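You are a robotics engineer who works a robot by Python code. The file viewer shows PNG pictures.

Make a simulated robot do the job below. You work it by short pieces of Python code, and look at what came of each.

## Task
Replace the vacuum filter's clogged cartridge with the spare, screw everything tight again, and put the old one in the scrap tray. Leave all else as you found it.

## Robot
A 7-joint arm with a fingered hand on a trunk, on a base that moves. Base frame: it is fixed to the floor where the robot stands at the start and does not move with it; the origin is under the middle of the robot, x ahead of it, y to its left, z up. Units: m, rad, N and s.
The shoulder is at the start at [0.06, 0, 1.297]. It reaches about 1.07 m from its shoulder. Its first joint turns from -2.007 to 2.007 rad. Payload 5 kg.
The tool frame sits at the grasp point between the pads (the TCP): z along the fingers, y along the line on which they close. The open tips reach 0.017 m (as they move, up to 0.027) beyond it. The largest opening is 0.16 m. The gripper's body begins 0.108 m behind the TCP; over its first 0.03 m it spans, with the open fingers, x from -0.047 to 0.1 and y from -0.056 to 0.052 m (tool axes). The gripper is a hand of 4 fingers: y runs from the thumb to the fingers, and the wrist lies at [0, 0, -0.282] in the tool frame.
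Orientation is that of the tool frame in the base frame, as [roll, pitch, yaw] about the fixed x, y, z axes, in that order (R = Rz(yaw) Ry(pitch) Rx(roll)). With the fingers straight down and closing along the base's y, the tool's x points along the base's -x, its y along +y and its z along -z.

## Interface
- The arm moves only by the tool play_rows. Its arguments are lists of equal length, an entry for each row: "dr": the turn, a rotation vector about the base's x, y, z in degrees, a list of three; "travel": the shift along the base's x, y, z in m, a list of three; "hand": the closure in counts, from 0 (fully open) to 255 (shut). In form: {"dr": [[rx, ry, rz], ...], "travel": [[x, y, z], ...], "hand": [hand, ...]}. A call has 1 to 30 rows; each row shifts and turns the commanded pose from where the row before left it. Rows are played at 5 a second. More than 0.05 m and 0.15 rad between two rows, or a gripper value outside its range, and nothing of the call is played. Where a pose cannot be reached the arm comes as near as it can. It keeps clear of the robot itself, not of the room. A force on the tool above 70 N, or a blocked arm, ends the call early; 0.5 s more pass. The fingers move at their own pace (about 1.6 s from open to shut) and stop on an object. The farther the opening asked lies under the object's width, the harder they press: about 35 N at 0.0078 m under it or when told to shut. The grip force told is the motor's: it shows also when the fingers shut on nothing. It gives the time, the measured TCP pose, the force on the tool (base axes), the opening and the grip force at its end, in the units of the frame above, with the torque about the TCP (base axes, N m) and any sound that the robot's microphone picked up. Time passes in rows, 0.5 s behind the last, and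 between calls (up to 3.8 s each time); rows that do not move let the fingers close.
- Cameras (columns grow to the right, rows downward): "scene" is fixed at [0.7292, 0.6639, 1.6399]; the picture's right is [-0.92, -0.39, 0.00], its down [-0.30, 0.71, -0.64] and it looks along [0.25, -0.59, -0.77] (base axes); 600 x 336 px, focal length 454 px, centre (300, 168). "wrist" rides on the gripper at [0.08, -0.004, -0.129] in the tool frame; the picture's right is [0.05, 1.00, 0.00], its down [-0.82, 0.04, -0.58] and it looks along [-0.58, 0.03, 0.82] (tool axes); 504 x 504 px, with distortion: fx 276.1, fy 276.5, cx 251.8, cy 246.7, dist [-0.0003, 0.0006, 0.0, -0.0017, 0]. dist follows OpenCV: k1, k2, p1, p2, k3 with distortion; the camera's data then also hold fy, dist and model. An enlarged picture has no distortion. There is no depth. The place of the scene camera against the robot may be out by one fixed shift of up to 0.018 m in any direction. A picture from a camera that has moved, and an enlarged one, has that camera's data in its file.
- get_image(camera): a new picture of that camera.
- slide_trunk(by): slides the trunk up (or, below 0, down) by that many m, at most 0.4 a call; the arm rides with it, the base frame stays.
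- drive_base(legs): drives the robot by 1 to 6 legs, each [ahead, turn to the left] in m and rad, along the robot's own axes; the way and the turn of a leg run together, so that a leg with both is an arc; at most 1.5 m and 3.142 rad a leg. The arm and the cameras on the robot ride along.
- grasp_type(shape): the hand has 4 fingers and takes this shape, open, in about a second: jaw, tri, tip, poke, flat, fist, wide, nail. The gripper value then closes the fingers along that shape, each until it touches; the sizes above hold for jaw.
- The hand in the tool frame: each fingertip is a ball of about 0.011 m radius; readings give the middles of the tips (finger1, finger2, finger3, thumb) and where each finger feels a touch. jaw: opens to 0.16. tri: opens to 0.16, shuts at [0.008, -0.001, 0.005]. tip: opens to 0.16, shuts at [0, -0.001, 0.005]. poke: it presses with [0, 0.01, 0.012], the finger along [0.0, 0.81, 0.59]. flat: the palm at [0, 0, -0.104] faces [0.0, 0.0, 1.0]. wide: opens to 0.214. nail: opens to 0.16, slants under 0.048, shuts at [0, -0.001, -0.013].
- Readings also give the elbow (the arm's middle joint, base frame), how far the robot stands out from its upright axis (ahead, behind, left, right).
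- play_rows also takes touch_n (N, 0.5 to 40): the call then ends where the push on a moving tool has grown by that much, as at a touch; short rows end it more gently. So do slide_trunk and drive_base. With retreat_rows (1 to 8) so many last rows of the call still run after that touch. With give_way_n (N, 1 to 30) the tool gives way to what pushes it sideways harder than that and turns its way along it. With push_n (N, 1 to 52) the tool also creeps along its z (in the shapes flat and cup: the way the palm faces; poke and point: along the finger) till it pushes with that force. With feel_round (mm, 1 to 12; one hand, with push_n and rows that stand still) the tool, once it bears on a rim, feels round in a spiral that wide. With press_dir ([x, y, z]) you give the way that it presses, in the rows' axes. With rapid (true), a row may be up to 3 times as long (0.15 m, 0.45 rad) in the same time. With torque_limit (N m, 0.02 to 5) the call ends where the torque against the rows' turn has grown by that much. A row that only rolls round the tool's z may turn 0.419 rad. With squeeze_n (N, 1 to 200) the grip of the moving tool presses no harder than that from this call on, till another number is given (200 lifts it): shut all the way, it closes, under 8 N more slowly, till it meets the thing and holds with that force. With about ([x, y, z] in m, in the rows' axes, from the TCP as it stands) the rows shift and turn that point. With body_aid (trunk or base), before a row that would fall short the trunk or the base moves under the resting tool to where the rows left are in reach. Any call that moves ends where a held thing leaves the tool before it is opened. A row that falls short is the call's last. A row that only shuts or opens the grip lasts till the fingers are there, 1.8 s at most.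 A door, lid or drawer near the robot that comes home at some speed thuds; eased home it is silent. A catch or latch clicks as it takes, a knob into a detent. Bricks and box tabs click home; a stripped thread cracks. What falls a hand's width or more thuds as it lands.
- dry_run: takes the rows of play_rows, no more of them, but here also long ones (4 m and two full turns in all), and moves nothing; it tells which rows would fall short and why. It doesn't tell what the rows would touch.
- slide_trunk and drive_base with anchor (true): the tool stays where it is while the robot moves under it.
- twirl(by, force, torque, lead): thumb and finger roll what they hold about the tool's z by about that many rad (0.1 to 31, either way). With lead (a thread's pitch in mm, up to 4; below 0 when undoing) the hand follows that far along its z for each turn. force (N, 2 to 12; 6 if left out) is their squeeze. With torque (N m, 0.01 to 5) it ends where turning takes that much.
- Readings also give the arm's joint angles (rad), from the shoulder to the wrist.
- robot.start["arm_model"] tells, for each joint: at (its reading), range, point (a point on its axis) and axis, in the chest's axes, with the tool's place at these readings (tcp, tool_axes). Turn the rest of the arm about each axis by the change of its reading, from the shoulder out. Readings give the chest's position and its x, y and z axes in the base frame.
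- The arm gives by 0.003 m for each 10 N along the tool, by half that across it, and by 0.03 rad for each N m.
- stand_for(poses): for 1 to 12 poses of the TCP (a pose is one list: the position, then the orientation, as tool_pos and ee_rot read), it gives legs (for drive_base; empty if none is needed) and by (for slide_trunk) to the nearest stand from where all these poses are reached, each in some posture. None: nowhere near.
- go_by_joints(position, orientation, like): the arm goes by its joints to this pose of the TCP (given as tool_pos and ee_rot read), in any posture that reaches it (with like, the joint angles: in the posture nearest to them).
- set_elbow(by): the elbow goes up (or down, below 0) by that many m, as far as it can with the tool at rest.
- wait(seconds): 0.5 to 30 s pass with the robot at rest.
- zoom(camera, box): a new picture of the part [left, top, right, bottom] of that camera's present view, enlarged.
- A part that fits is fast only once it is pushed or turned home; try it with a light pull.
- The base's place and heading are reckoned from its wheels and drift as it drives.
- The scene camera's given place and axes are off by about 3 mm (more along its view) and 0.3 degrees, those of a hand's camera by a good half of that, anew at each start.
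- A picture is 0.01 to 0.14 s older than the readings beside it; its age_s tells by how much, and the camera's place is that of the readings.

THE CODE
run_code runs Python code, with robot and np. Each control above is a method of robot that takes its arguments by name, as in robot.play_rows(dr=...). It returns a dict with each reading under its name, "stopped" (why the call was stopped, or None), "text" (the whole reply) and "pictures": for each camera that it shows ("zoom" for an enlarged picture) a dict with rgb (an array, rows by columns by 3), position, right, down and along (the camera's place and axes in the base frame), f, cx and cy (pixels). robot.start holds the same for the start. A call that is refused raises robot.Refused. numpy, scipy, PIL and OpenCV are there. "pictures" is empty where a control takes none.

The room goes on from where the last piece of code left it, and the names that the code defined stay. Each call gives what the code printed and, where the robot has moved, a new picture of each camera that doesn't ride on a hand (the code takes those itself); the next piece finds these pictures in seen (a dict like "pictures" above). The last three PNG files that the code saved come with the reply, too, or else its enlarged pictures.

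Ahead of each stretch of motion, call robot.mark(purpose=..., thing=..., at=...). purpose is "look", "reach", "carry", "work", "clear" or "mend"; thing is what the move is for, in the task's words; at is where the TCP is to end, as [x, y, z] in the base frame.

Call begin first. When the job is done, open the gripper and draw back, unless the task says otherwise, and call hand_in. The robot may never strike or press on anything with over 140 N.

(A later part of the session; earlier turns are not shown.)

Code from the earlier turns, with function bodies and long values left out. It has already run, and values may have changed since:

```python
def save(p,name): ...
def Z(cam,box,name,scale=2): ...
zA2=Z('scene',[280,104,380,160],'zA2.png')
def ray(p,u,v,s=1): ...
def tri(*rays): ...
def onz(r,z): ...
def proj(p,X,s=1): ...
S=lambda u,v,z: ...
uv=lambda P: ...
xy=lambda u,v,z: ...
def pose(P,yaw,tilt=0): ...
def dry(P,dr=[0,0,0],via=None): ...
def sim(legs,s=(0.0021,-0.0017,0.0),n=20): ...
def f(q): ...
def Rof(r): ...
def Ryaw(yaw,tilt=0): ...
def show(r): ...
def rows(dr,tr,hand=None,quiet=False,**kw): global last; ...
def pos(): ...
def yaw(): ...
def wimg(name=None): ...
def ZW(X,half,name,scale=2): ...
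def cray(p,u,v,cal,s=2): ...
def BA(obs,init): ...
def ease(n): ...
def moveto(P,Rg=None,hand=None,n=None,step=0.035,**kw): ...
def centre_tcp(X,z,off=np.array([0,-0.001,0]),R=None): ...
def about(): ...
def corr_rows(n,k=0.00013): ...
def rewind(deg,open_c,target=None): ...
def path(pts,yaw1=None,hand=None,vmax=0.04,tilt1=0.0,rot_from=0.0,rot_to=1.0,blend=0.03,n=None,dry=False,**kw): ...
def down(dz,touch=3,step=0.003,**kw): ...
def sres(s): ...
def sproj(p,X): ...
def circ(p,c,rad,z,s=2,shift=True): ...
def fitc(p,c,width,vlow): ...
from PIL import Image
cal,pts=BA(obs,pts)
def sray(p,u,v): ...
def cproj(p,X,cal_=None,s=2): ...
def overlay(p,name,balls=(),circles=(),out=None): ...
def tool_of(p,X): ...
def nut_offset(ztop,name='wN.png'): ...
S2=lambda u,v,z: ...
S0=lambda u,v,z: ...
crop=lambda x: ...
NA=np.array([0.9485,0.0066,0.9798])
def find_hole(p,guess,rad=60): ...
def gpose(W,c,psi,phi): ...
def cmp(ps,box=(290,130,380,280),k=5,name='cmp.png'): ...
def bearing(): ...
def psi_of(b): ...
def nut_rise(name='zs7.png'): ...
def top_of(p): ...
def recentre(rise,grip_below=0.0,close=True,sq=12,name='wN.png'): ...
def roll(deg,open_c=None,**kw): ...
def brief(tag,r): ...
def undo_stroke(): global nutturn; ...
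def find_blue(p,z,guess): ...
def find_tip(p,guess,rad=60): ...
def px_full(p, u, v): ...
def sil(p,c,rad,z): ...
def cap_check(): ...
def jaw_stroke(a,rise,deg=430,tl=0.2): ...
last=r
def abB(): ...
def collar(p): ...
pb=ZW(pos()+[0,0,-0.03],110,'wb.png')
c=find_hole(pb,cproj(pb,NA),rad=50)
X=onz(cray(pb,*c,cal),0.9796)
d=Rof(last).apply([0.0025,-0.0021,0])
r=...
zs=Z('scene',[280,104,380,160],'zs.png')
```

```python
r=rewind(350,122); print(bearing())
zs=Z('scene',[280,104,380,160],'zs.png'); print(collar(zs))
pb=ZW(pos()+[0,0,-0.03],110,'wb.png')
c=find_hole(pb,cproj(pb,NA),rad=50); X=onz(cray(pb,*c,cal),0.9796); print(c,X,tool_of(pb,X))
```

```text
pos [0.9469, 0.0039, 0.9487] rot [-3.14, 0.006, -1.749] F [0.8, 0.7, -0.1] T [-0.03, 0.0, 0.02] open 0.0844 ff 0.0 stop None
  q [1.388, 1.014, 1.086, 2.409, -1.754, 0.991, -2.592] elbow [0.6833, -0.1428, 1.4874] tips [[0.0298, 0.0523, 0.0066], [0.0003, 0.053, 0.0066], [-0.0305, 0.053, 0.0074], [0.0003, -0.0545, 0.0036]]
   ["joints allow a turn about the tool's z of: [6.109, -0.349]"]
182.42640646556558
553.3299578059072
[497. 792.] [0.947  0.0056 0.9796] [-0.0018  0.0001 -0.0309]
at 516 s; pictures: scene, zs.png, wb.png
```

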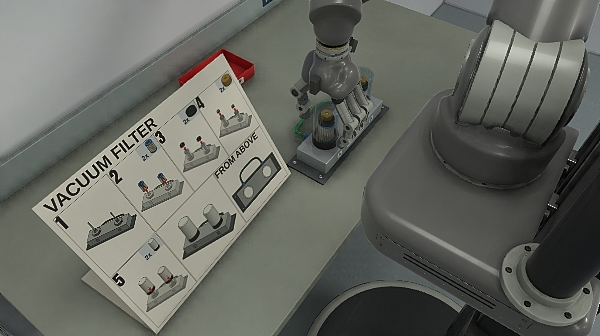

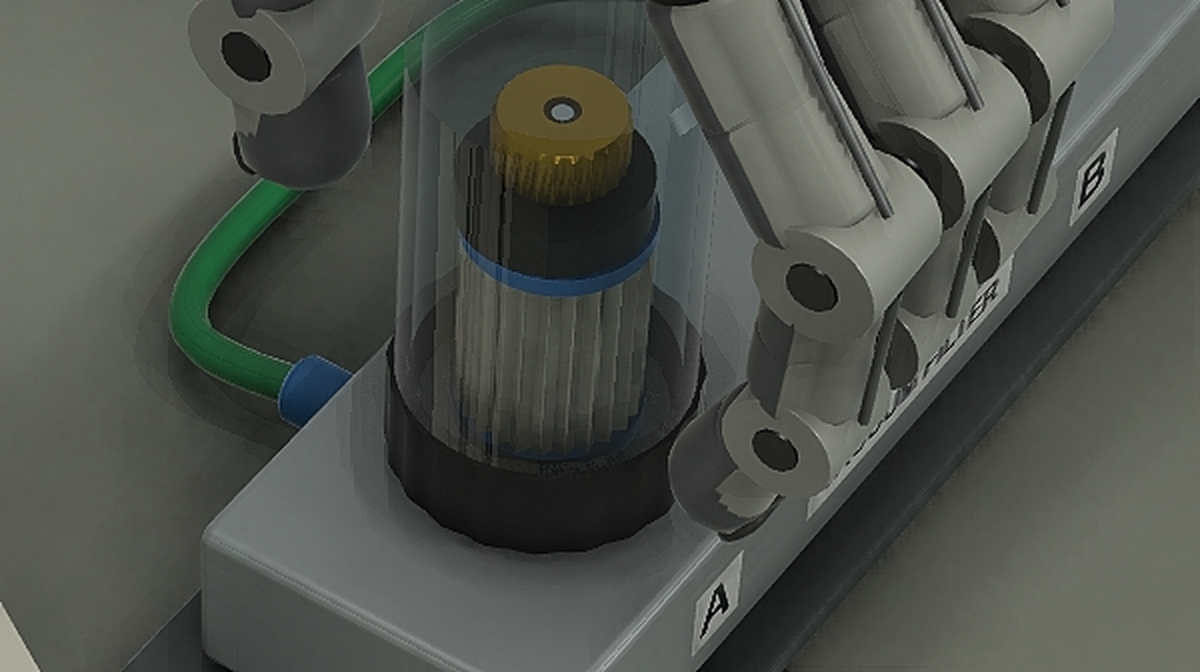

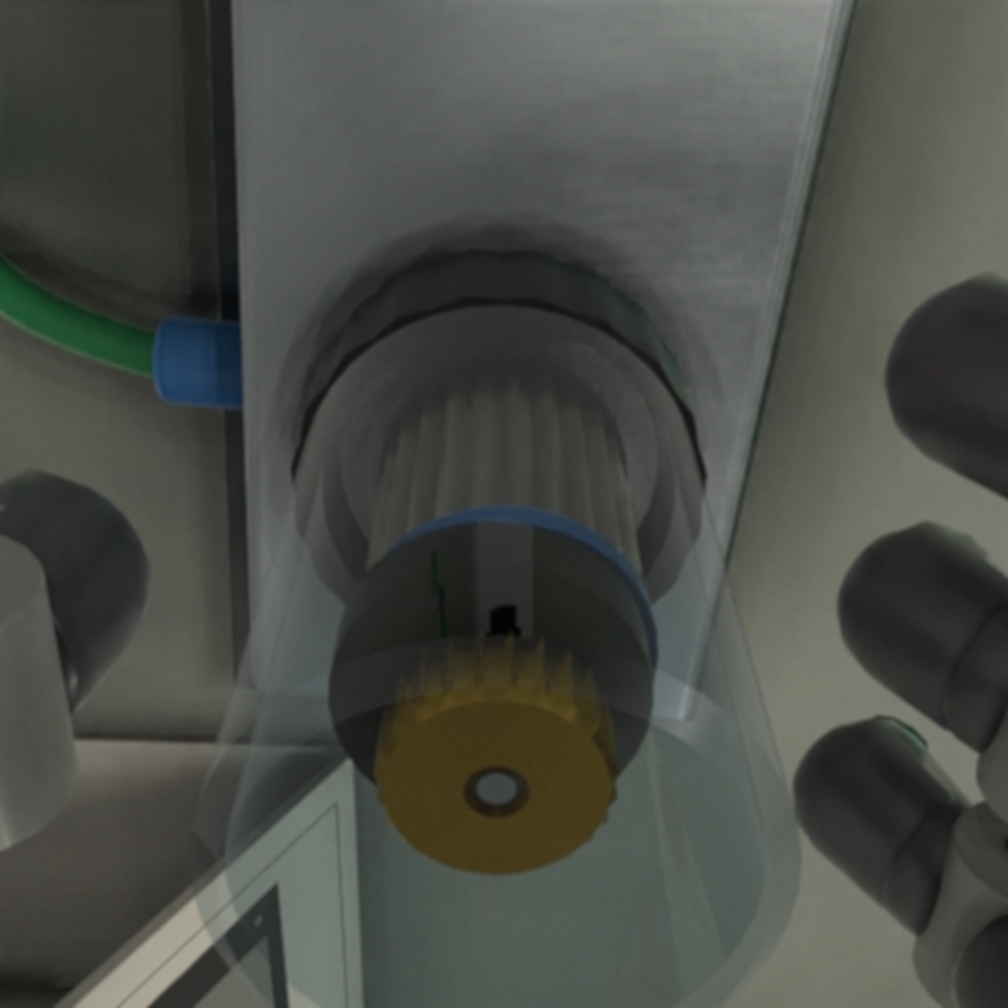

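```python
d=Rof(last).apply([-0.0016,0.0016,0]); d[2]=0.004
r=rows([[0,0,0]]*8,[d*0.6,d*0.4]+[[0,0,0]]*6,hand=[160]+[255]*7,squeeze_n=200)
def abB(): 
    a=Rof(last).apply([0.0003,-0.0017,0]); a[2]=0; return [float(x) for x in a]
if r['finger_force']>20:
    r=rows([[0,0,-8.2]]*30,[[0,0,-0.0014/30]]*30,about=abB(),torque_limit=0.6); print(bearing())
zs=Z('scene',[280,104,380,160],'zs.png'); print(collar(zs))
```

```text
pos [0.946, 0.007, 0.953] rot [-3.141, 0.006, -1.752] F [-0.6, 1.2, 0.3] T [-0.02, 0.02, 0.02] open 0.0418 ff 0.0 stop None
  q [1.393, 1.005, 1.096, 2.416, -1.742, 0.993, -2.594] elbow [0.6825, -0.1394, 1.4926] tips [[0.0301, 0.021, 0.0074], [0.0009, 0.0371, 0.0075], [-0.0296, 0.0223, 0.0071], [-0.0001, -0.0414, 0.0047]]
   ['mean force: [0.18, -0.01, -0.03]', 'touch: [[0.0219, 0.0167, 0.0065], [-0.0002, 0.027, 0.0068], [-0.0222, 0.018, 0.0064], [-0.0004, -0.0286, 0.0048]]', "joints allow a turn about the tool's z of: [6.109, -0.349]"]
553.4025604551921
at 518 s; pictures: scene, zs.png
```

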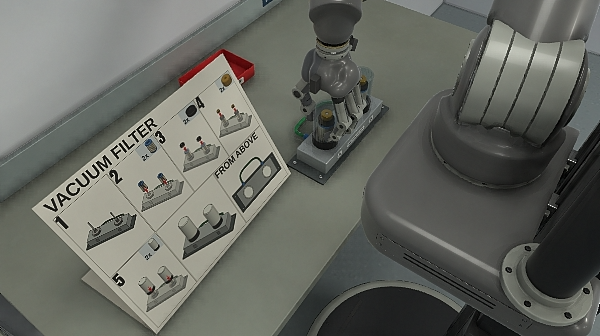

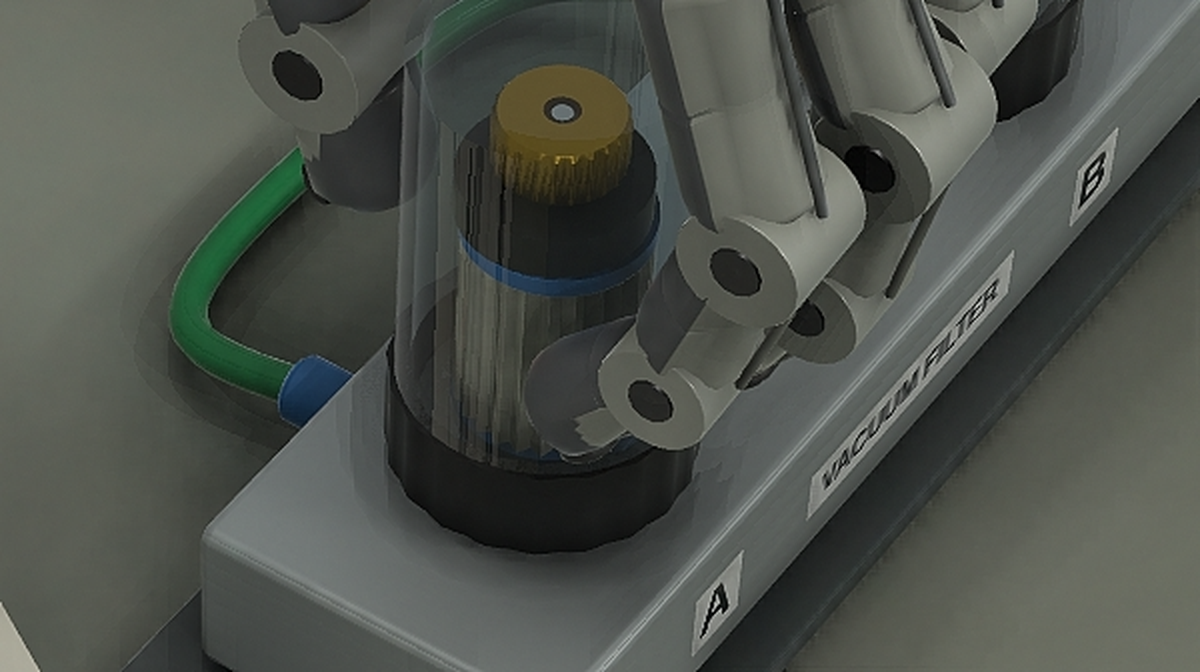

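```python
r=rows([[0,0,0]]*2+[[0,0,-8.2]]*28,[[0,0,0]]*2+[[0,0,-0.0013/28]]*28,about=abB(),torque_limit=0.6); print(bearing())
zs=Z('scene',[280,104,380,160],'zs.png'); print(collar(zs))
```

```text
pos [0.9479, 0.0048, 0.9498] rot [3.138, 0.005, 0.52] F [-2.3, 4.3, -1.0] T [-0.03, -0.08, 0.03] open 0.0382 ff 34.8 stop None
  q [1.548, 1.419, 1.318, 2.412, -2.114, 1.539, 1.241] elbow [0.6205, -0.188, 1.3462] tips [[0.0306, 0.0184, 0.0048], [-0.0005, 0.0342, 0.0061], [-0.0301, 0.0169, 0.0079], [0.0, -0.0392, 0.0042]]
   ['touch: [[0.0235, 0.0142, 0.0048], [0.0004, 0.0263, 0.0058], [-0.0239, 0.0125, 0.0076], [0.0003, -0.0299, 0.0039]]', "joints allow a turn about the tool's z of: [2.269, -4.363]"]
312.43210691148005
558.1869009584665
at 524 s; pictures: scene, zs.png
```

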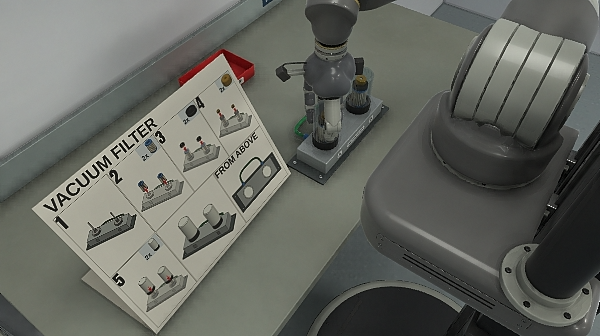

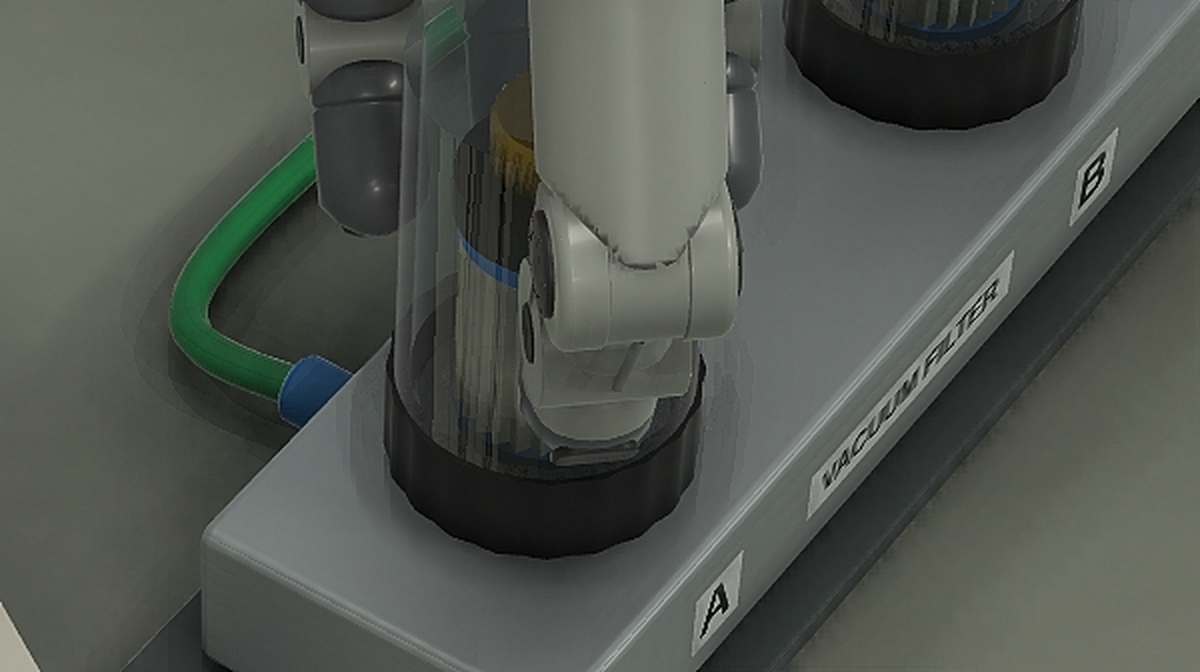

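```python
r=rows([[0,0,-5.5]]*20,[[0,0,-0.0005/20]]*20,about=abB(),torque_limit=0.8); print(bearing())
zs=Z('scene',[280,104,380,160],'zs.png'); print(collar(zs))
```

```text
pos [0.9444, 0.0068, 0.9501] rot [3.139, 0.009, -1.401] F [-0.6, 4.2, 0.6] T [-0.06, 0.16, 0.07] open 0.0374 ff 35.1 stop None
  q [1.62, 1.726, 1.445, 2.417, -2.398, 1.955, 2.922] elbow [0.5957, -0.181, 1.2276] tips [[0.03, 0.0173, 0.0064], [-0.0005, 0.0342, 0.0061], [-0.0305, 0.014, 0.0073], [0.0, -0.0392, 0.0042]]
   ['touch: [[0.0236, 0.013, 0.0052], [-0.0003, 0.0265, 0.0066], [-0.0243, 0.0126, 0.0079], [-0.0003, -0.03, 0.0041]]', "joints allow a turn about the tool's z of: [0.349, -6.283]"]
202.36722216519226
560.2999091184489
at 529 s; pictures: scene, zs.png
```

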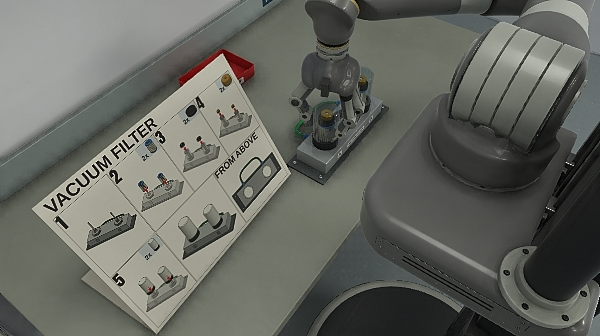

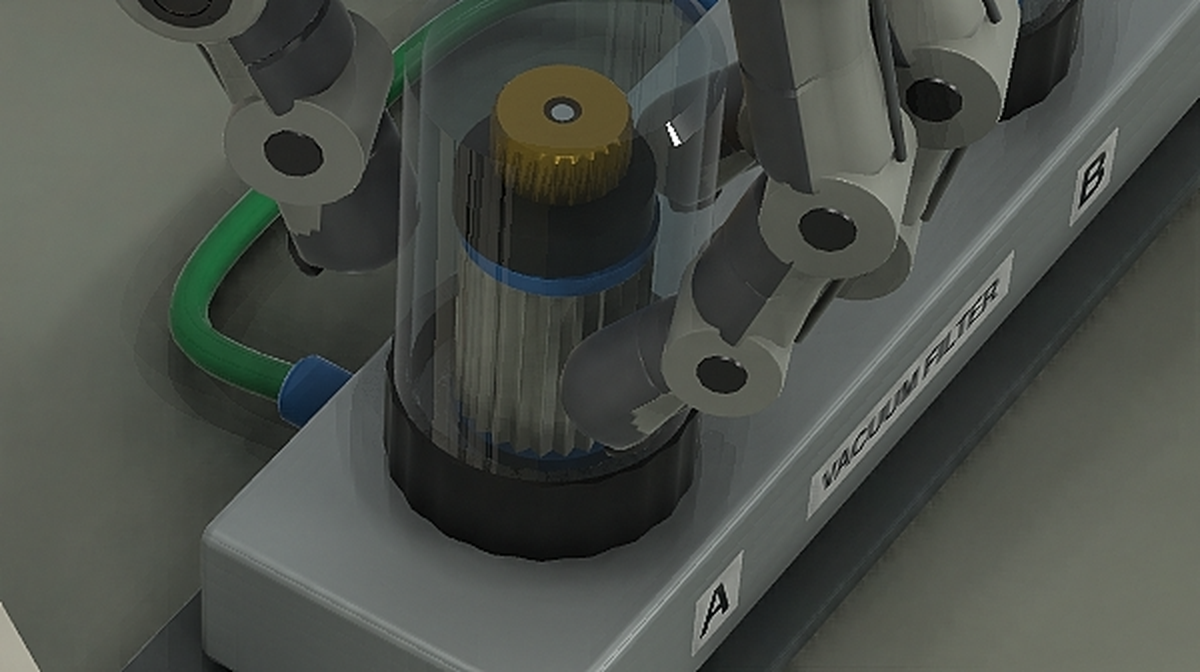

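```python
r=rewind(220,125); print(bearing())
pb=ZW(pos()+[0,0,-0.03],110,'wb.png')
c=find_hole(pb,cproj(pb,NA),rad=50); X=onz(cray(pb,*c,cal),0.9796); a=tool_of(pb,X); print(c,X,a)
d=Rof(last).apply([(a[0]+0.0005)*0.7,(a[1]+0.0017)*0.7,0]); d[2]=0.952-pos()[2]
if np.linalg.norm(d[:2])>0.005: d[:2]=0
r=rows([[0,0,0]]*10,[d*0.6,d*0.4]+[[0,0,0]]*8,hand=[160]+[255]*9,squeeze_n=200)
zs0=Z('scene',[280,104,380,160],'zs0.png'); print(collar(zs0))
b0=bearing()
r=rows([[0,0,-4.0]]*30,[[0,0,-0.0004/30]]*30,about=abB(),torque_limit=0.5); print(bearing(),(b0-bearing())%360)
zs=Z('scene',[280,104,380,160],'zs.png'); print(collar(zs))
```

```text
pos [0.9449, 0.0063, 0.9532] rot [-3.141, 0.009, 2.441] F [0.9, -0.9, -1.3] T [-0.03, 0.02, 0.02] open 0.0827 ff 0.0 stop None
  q [1.485, 1.162, 1.222, 2.428, -1.892, 1.223, -0.559] elbow [0.6468, -0.1662, 1.4327] tips [[0.0303, 0.0511, 0.0054], [-0.0001, 0.052, 0.0057], [-0.0295, 0.0521, 0.0072], [-0.0001, -0.0544, 0.0042]]
   ["joints allow a turn about the tool's z of: [4.189, -2.443]"]
62.4959645316771
[507. 771.] [0.9478 0.0056 0.9796] [-0.0029  0.0014 -0.0264]
pos [0.9484, 0.0066, 0.9507] rot [-3.141, 0.007, 2.438] F [0.6, -1.0, -0.3] T [0.08, -0.04, -0.06] open 0.0422 ff 34.9 stop None
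  q [1.477, 1.166, 1.218, 2.421, -1.894, 1.225, -0.55] elbow [0.6517, -0.1638, 1.4313] tips [[0.0299, 0.0219, 0.0069], [0.0001, 0.0367, 0.0065], [-0.0299, 0.0209, 0.0057], [0.0001, -0.0389, 0.0036]]
   ['mean force: [0.28, 0.12, 0.0]', 'touch: [[0.0241, 0.0174, 0.0054], [0.002, 0.0291, 0.0057], [-0.0226, 0.0162, 0.006], [-0.0014, -0.0289, 0.0036]]', "joints allow a turn about the tool's z of: [4.189, -2.443]"]
560.3451279259663
pos [0.947, 0.0041, 0.9496] rot [3.136, 0.006, 1.713] F [-1.1, 0.6, 0.7] T [0.0, -0.03, 0.24] open 0.0409 ff 34.6 stop stopped in row 12: the torque grew by the amount asked; the commanded pose is now the measured one
  q [1.506, 1.253, 1.248, 2.419, -1.972, 1.321, 0.141] elbow [0.6396, -0.1749, 1.4031] tips [[0.0302, 0.021, 0.0055], [0.0, 0.0348, 0.0058], [-0.0306, 0.0162, 0.0058], [-0.0003, -0.0375, 0.0034]]
   ['touch: [[0.0251, 0.0157, 0.0056], [0.0005, 0.0279, 0.0057], [-0.023, 0.0145, 0.0048], [-0.0013, -0.0288, 0.0037]]', "joints allow a turn about the tool's z of: [3.316, -3.142]", 'stopped in row 12: the torque grew by the amount asked; the commanded pose is now the measured one']
20.786865272198558 41.537279831861554
560.8997407087295
at 539 s; pictures: scene, wb.png, zs0.png, zs.png
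```

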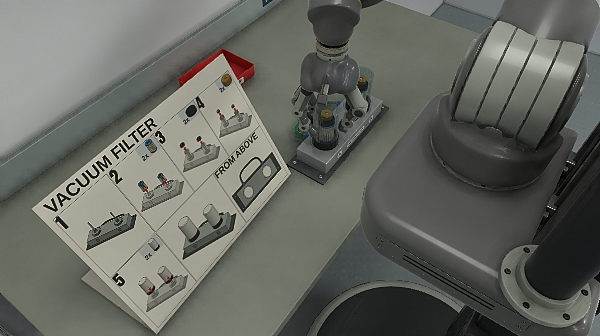

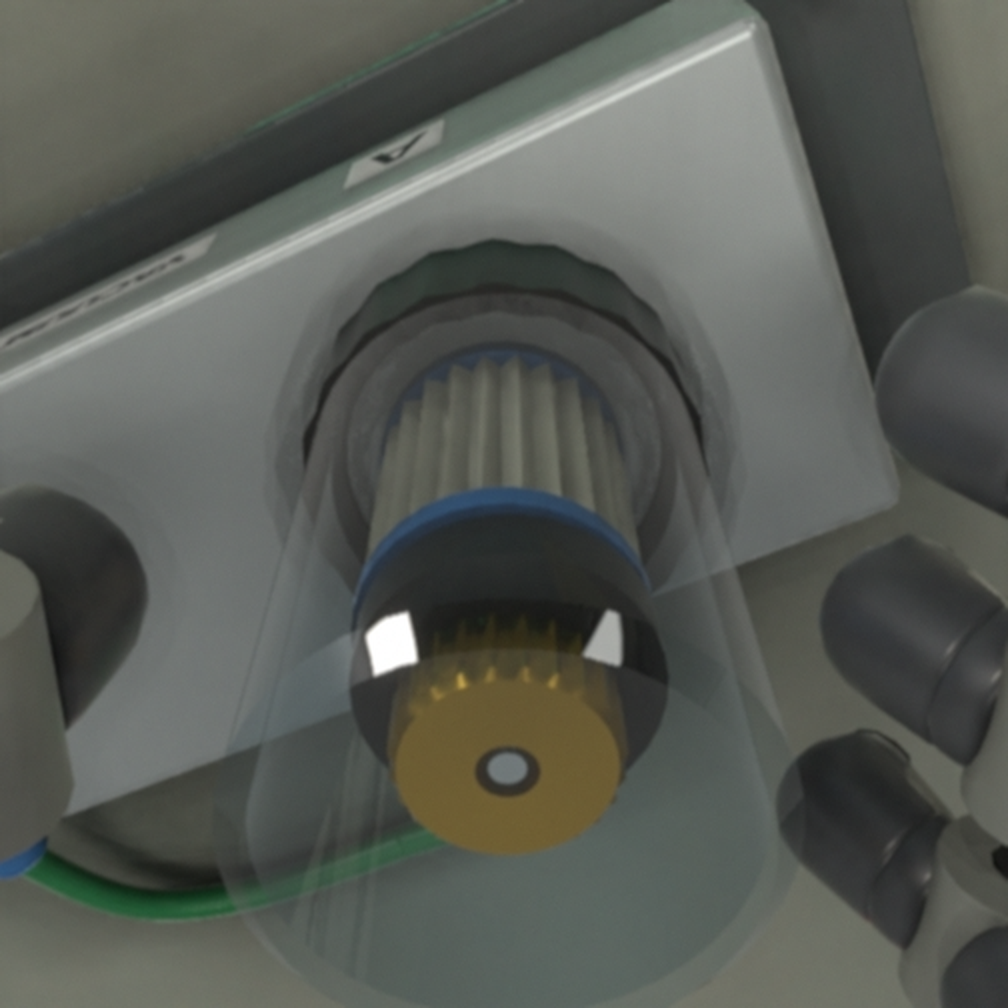

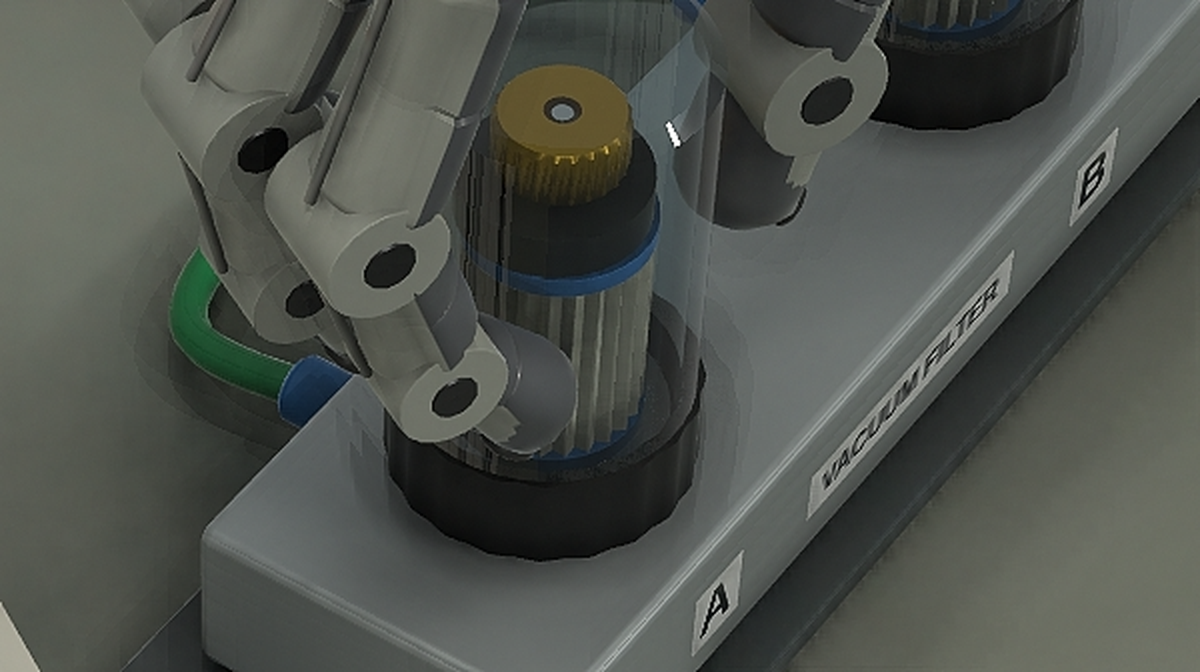

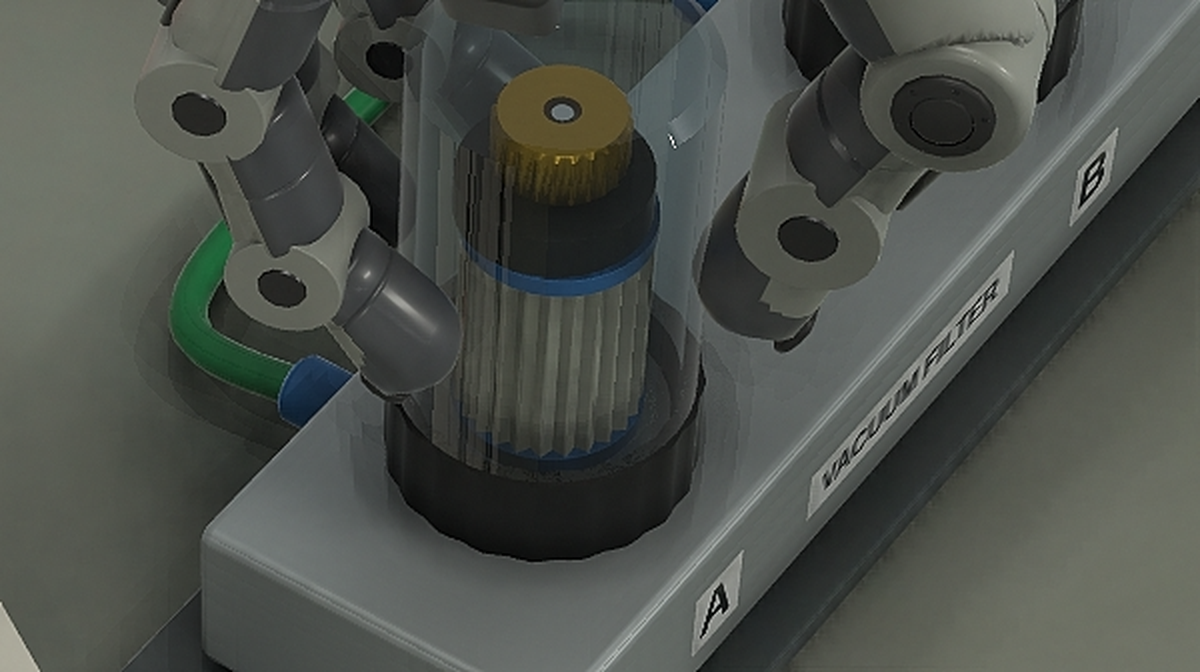

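```python
c0=Z('scene',[308,136,344,156],'c0.png')
b0=bearing()
r=rows([[0,0,-2.0]]*20,[[0,0,0]]*20,about=abB(),torque_limit=0.55); print(bearing(),(b0-bearing())%360)
c1=Z('scene',[308,136,344,156],'c1.png')
zs=Z('scene',[280,104,380,160],'zs.png'); print(collar(zs))
```

```text
pos [0.9469, 0.0043, 0.9496] rot [3.134, 0.006, 1.689] F [-1.8, -0.4, 0.1] T [0.01, 0.0, 0.26] open 0.0406 ff 34.7 stop stopped in row 3: the torque grew by the amount asked; the commanded pose is now the measured one
  q [1.51, 1.251, 1.248, 2.423, -1.976, 1.318, 0.168] elbow [0.6387, -0.1784, 1.4023] tips [[0.0302, 0.021, 0.0055], [0.0, 0.0348, 0.0058], [-0.0304, 0.0172, 0.006], [0.0001, -0.0366, 0.003]]
   ['touch: [[0.0254, 0.0165, 0.0057], [0.0008, 0.0278, 0.0058], [-0.0236, 0.014, 0.0057], [-0.001, -0.0276, 0.0027]]', "joints allow a turn about the tool's z of: [3.316, -3.316]", 'stopped in row 3: the torque grew by the amount asked; the commanded pose is now the measured one']
19.412454139225275 1.3744111329732824
560.8673647469459
at 540 s; pictures: scene, c0.png, c1.png, zs.png
```

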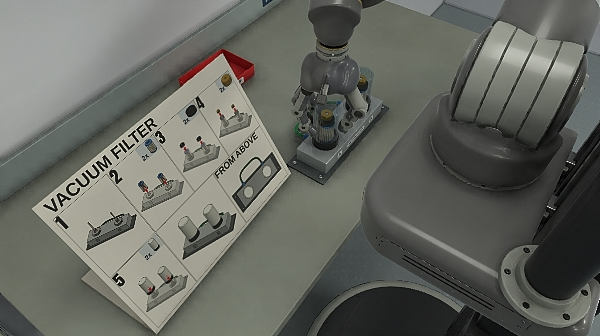

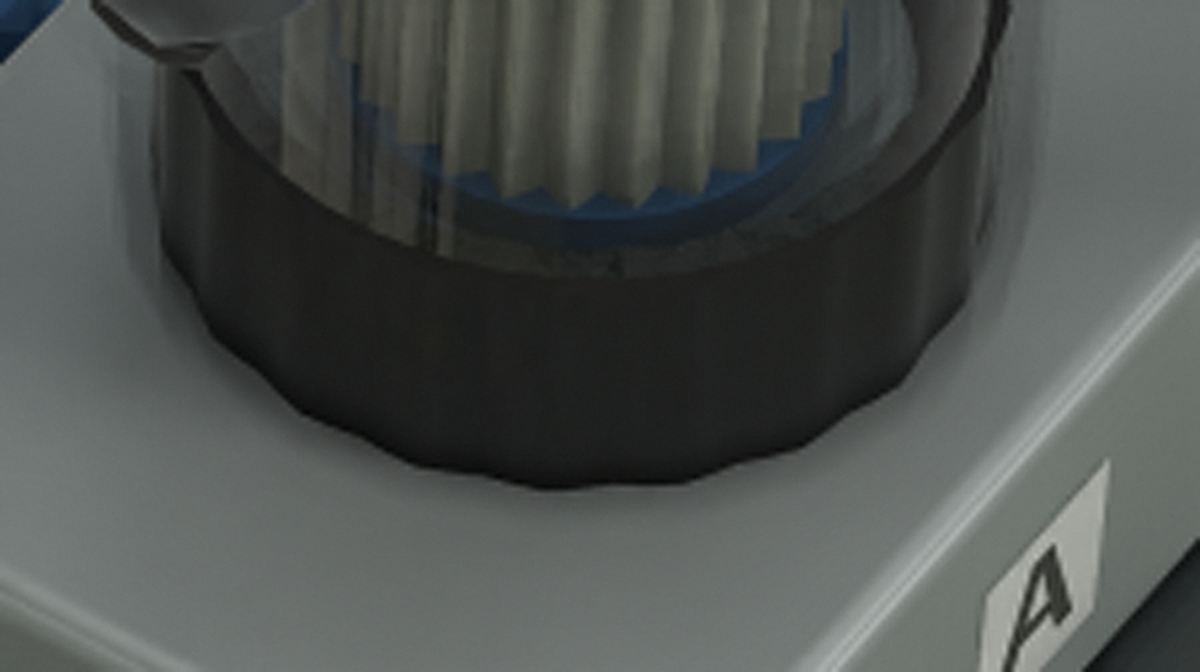

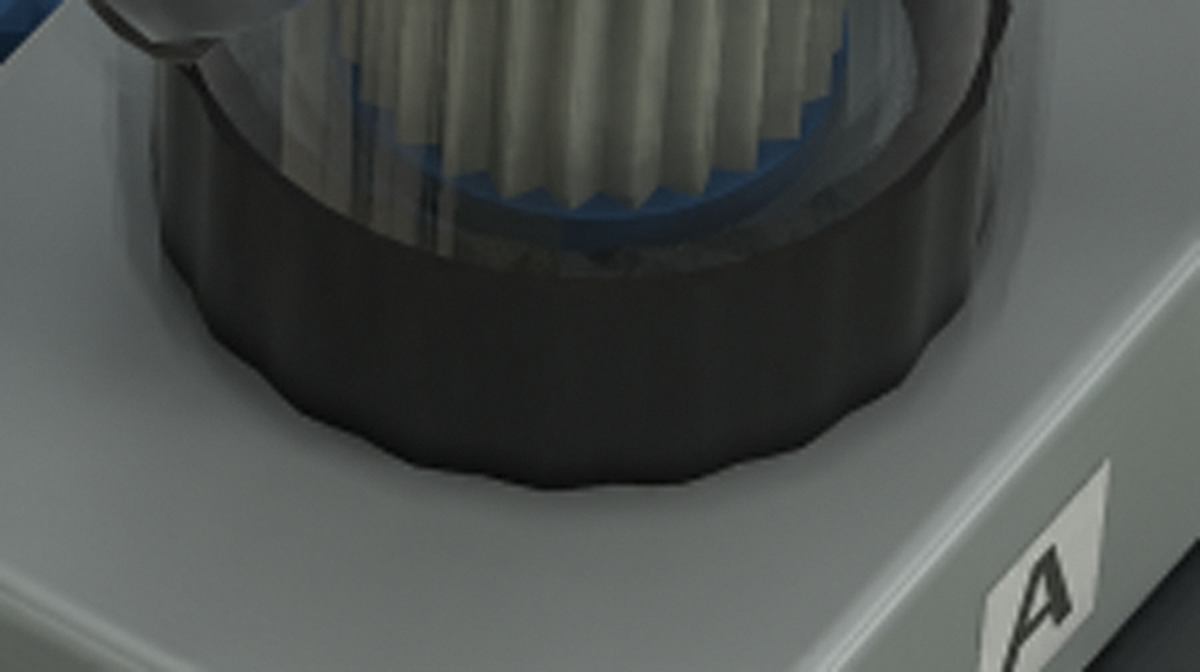

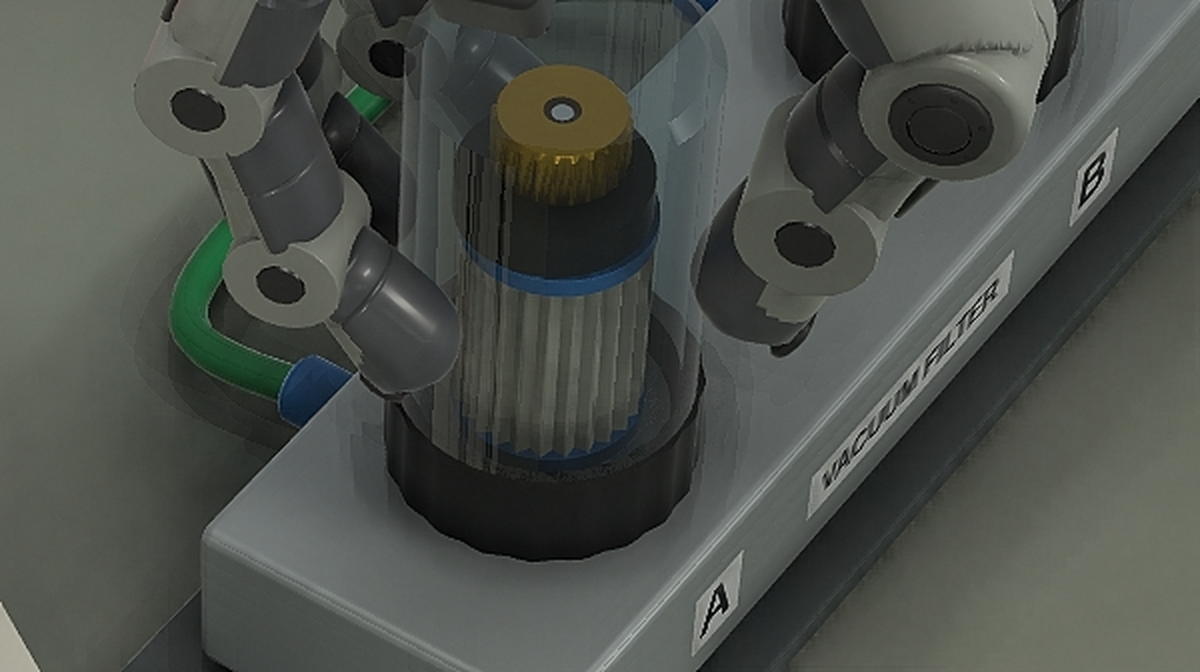

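```python
def crop(p,box,s=4):
    a=np.asarray(p['rgb']).astype(np.uint8)[box[1]:box[3],box[0]:box[2]]
    a=np.clip((a/255.0)**0.7*255*1.2,0,255).astype(np.uint8)
    return np.array(Image.fromarray(a).resize((a.shape[1]*s,a.shape[0]*s),Image.LANCZOS))
bx=(175,190,375,295)
Image.fromarray(np.vstack([crop(zA2,bx,5),crop(zs,bx,5)])).save('cmp.png')
```

```text
at 540 s; pictures: cmp.png
```

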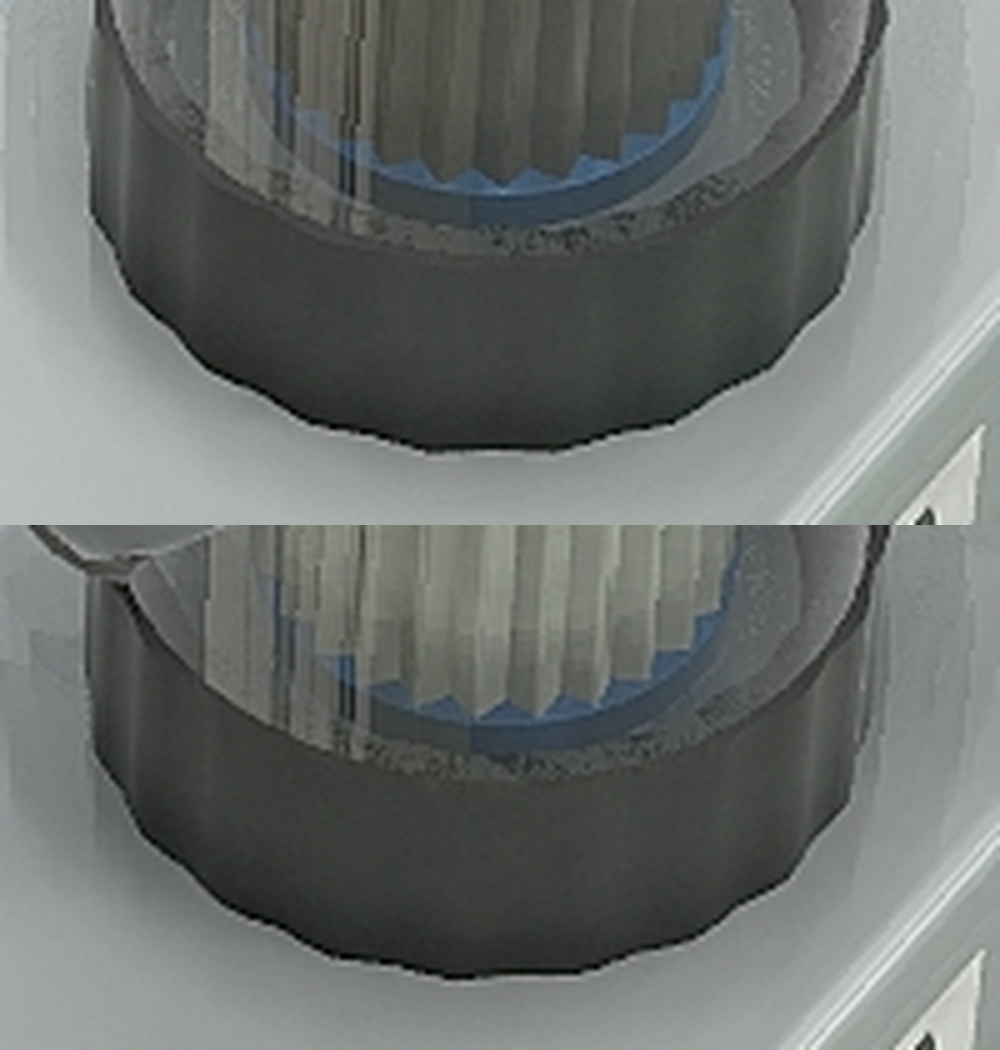

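```python
goal=[0.93,-0.06,1.17]
robot.mark(purpose='clear',thing='bowl',at=goal)
r=rows([[0,0,0]],[[0,0,0]],hand=115,quiet=True); brief('open',r)
pts=[[pos()[0],pos()[1],1.07],goal]
path(pts,0.0,hand=0,rot_from=0.45,rot_to=1.0,blend=0.04,dry=True)
r=path(pts,0.0,hand=0,rot_from=0.45,rot_to=1.0,blend=0.04)
zs=Z('scene',[270,56,410,190],'zs.png',scale=2)
zt=Z('scene',[160,30,280,100],'zt.png')
pw=wimg('w_full.png')
```

```text
open pos [0.9469, 0.0042, 0.9495] F [0.1, -0.4, 0.1] Tz 0.02 open 0.0879 ff 0.0 bear 19 
9 every row is in reach
fingertips at the last pose, as now bent (base frame): [[0.981, -0.023, 1.165], [0.985, -0.053, 1.165], [0.988, -0.082, 1.165], [0.874, -0.065, 1.167]]
pos [0.9298, -0.0598, 1.1709] rot [3.138, 0.004, 1.682] F [0.1, -0.9, 0.5] T [0.01, 0.0, 0.02] open 0.1587 ff 0.1 stop None
  q [1.843, 1.014, 1.798, 2.26, -1.501, 1.651, -0.396] elbow [0.5419, -0.1064, 1.5054] tips [[0.0298, 0.0899, 0.006], [0.0001, 0.0896, 0.0051], [-0.03, 0.0866, 0.0069], [0.0002, -0.0892, 0.005]]
   ["joints allow a turn about the tool's z of: [4.014, -2.618]"]
at 544 s; pictures: scene, zs.png, zt.png, w_full.png
```

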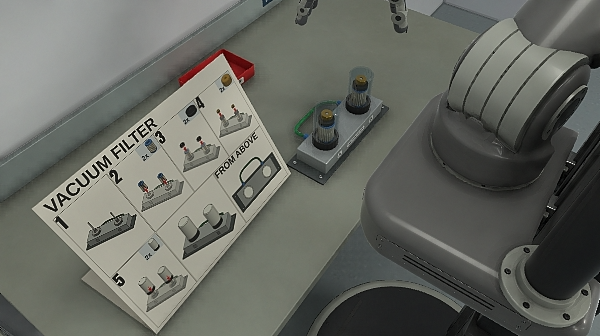

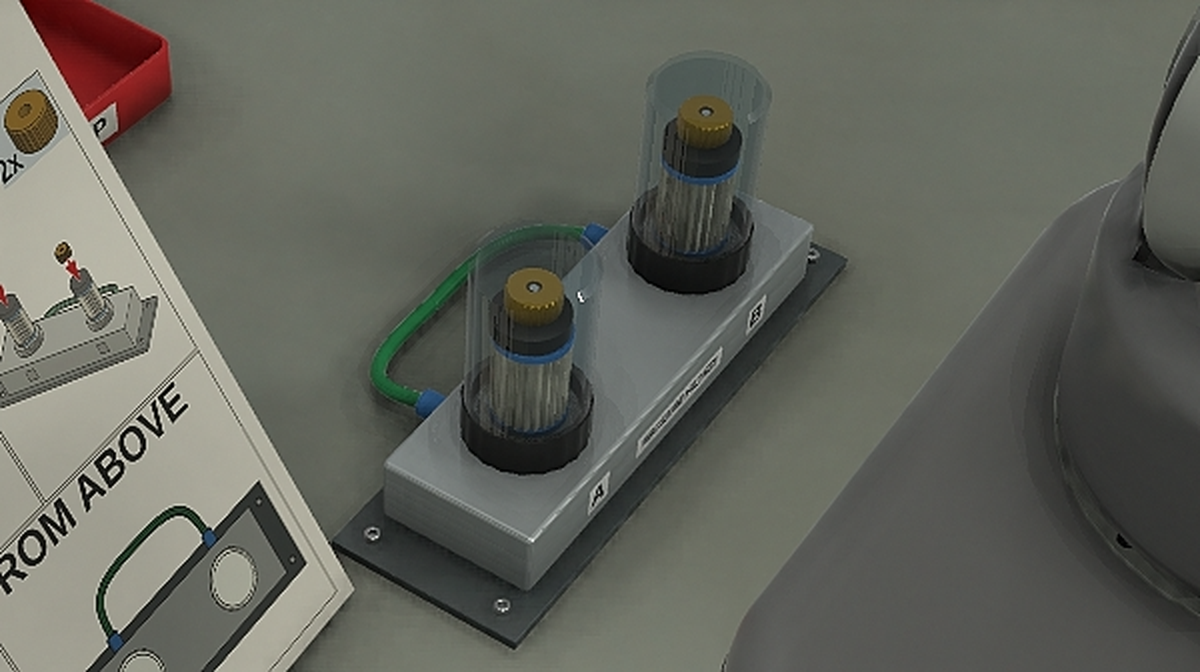

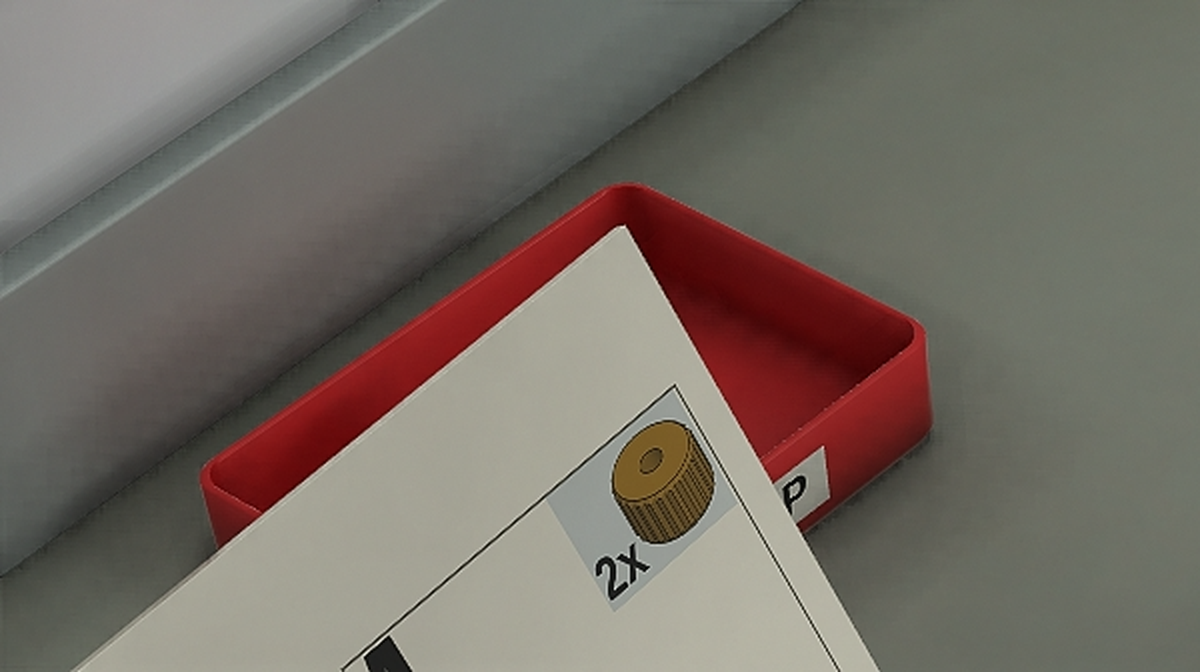

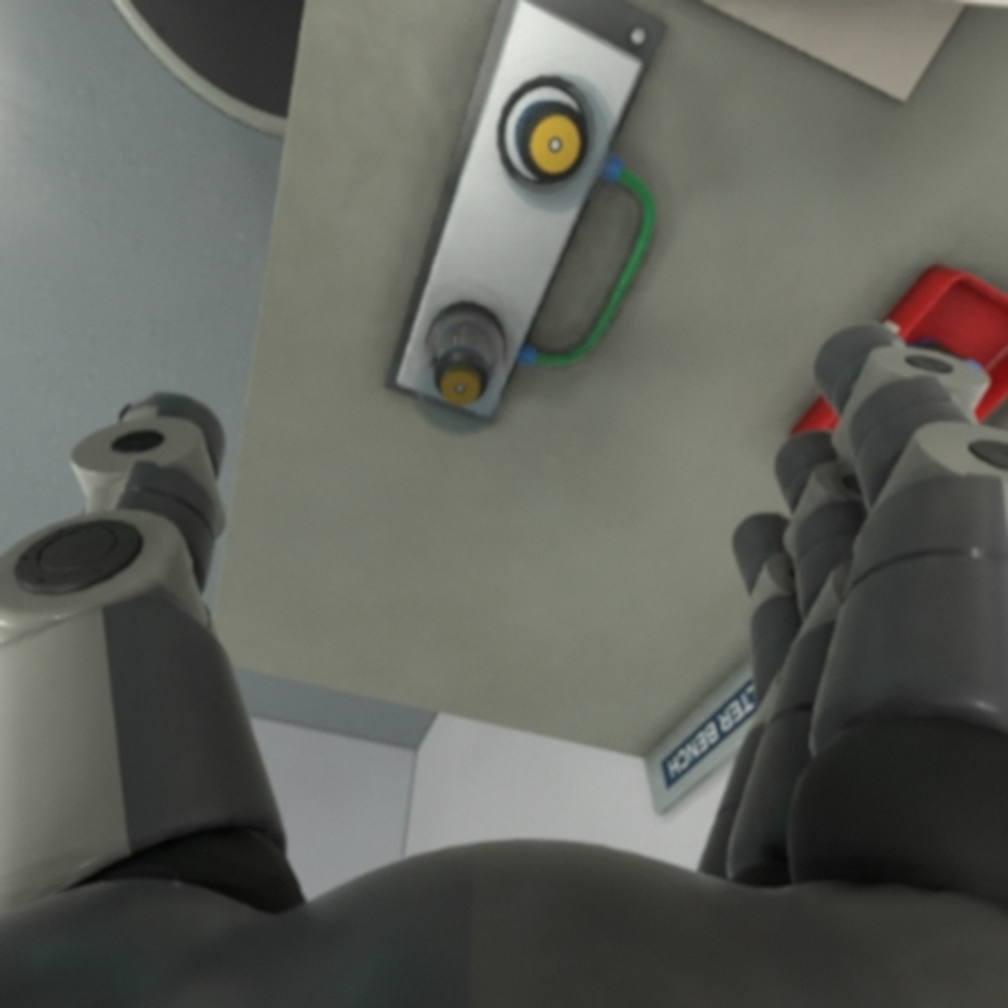

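Request:
hand_in()

```text
Handed in.
```

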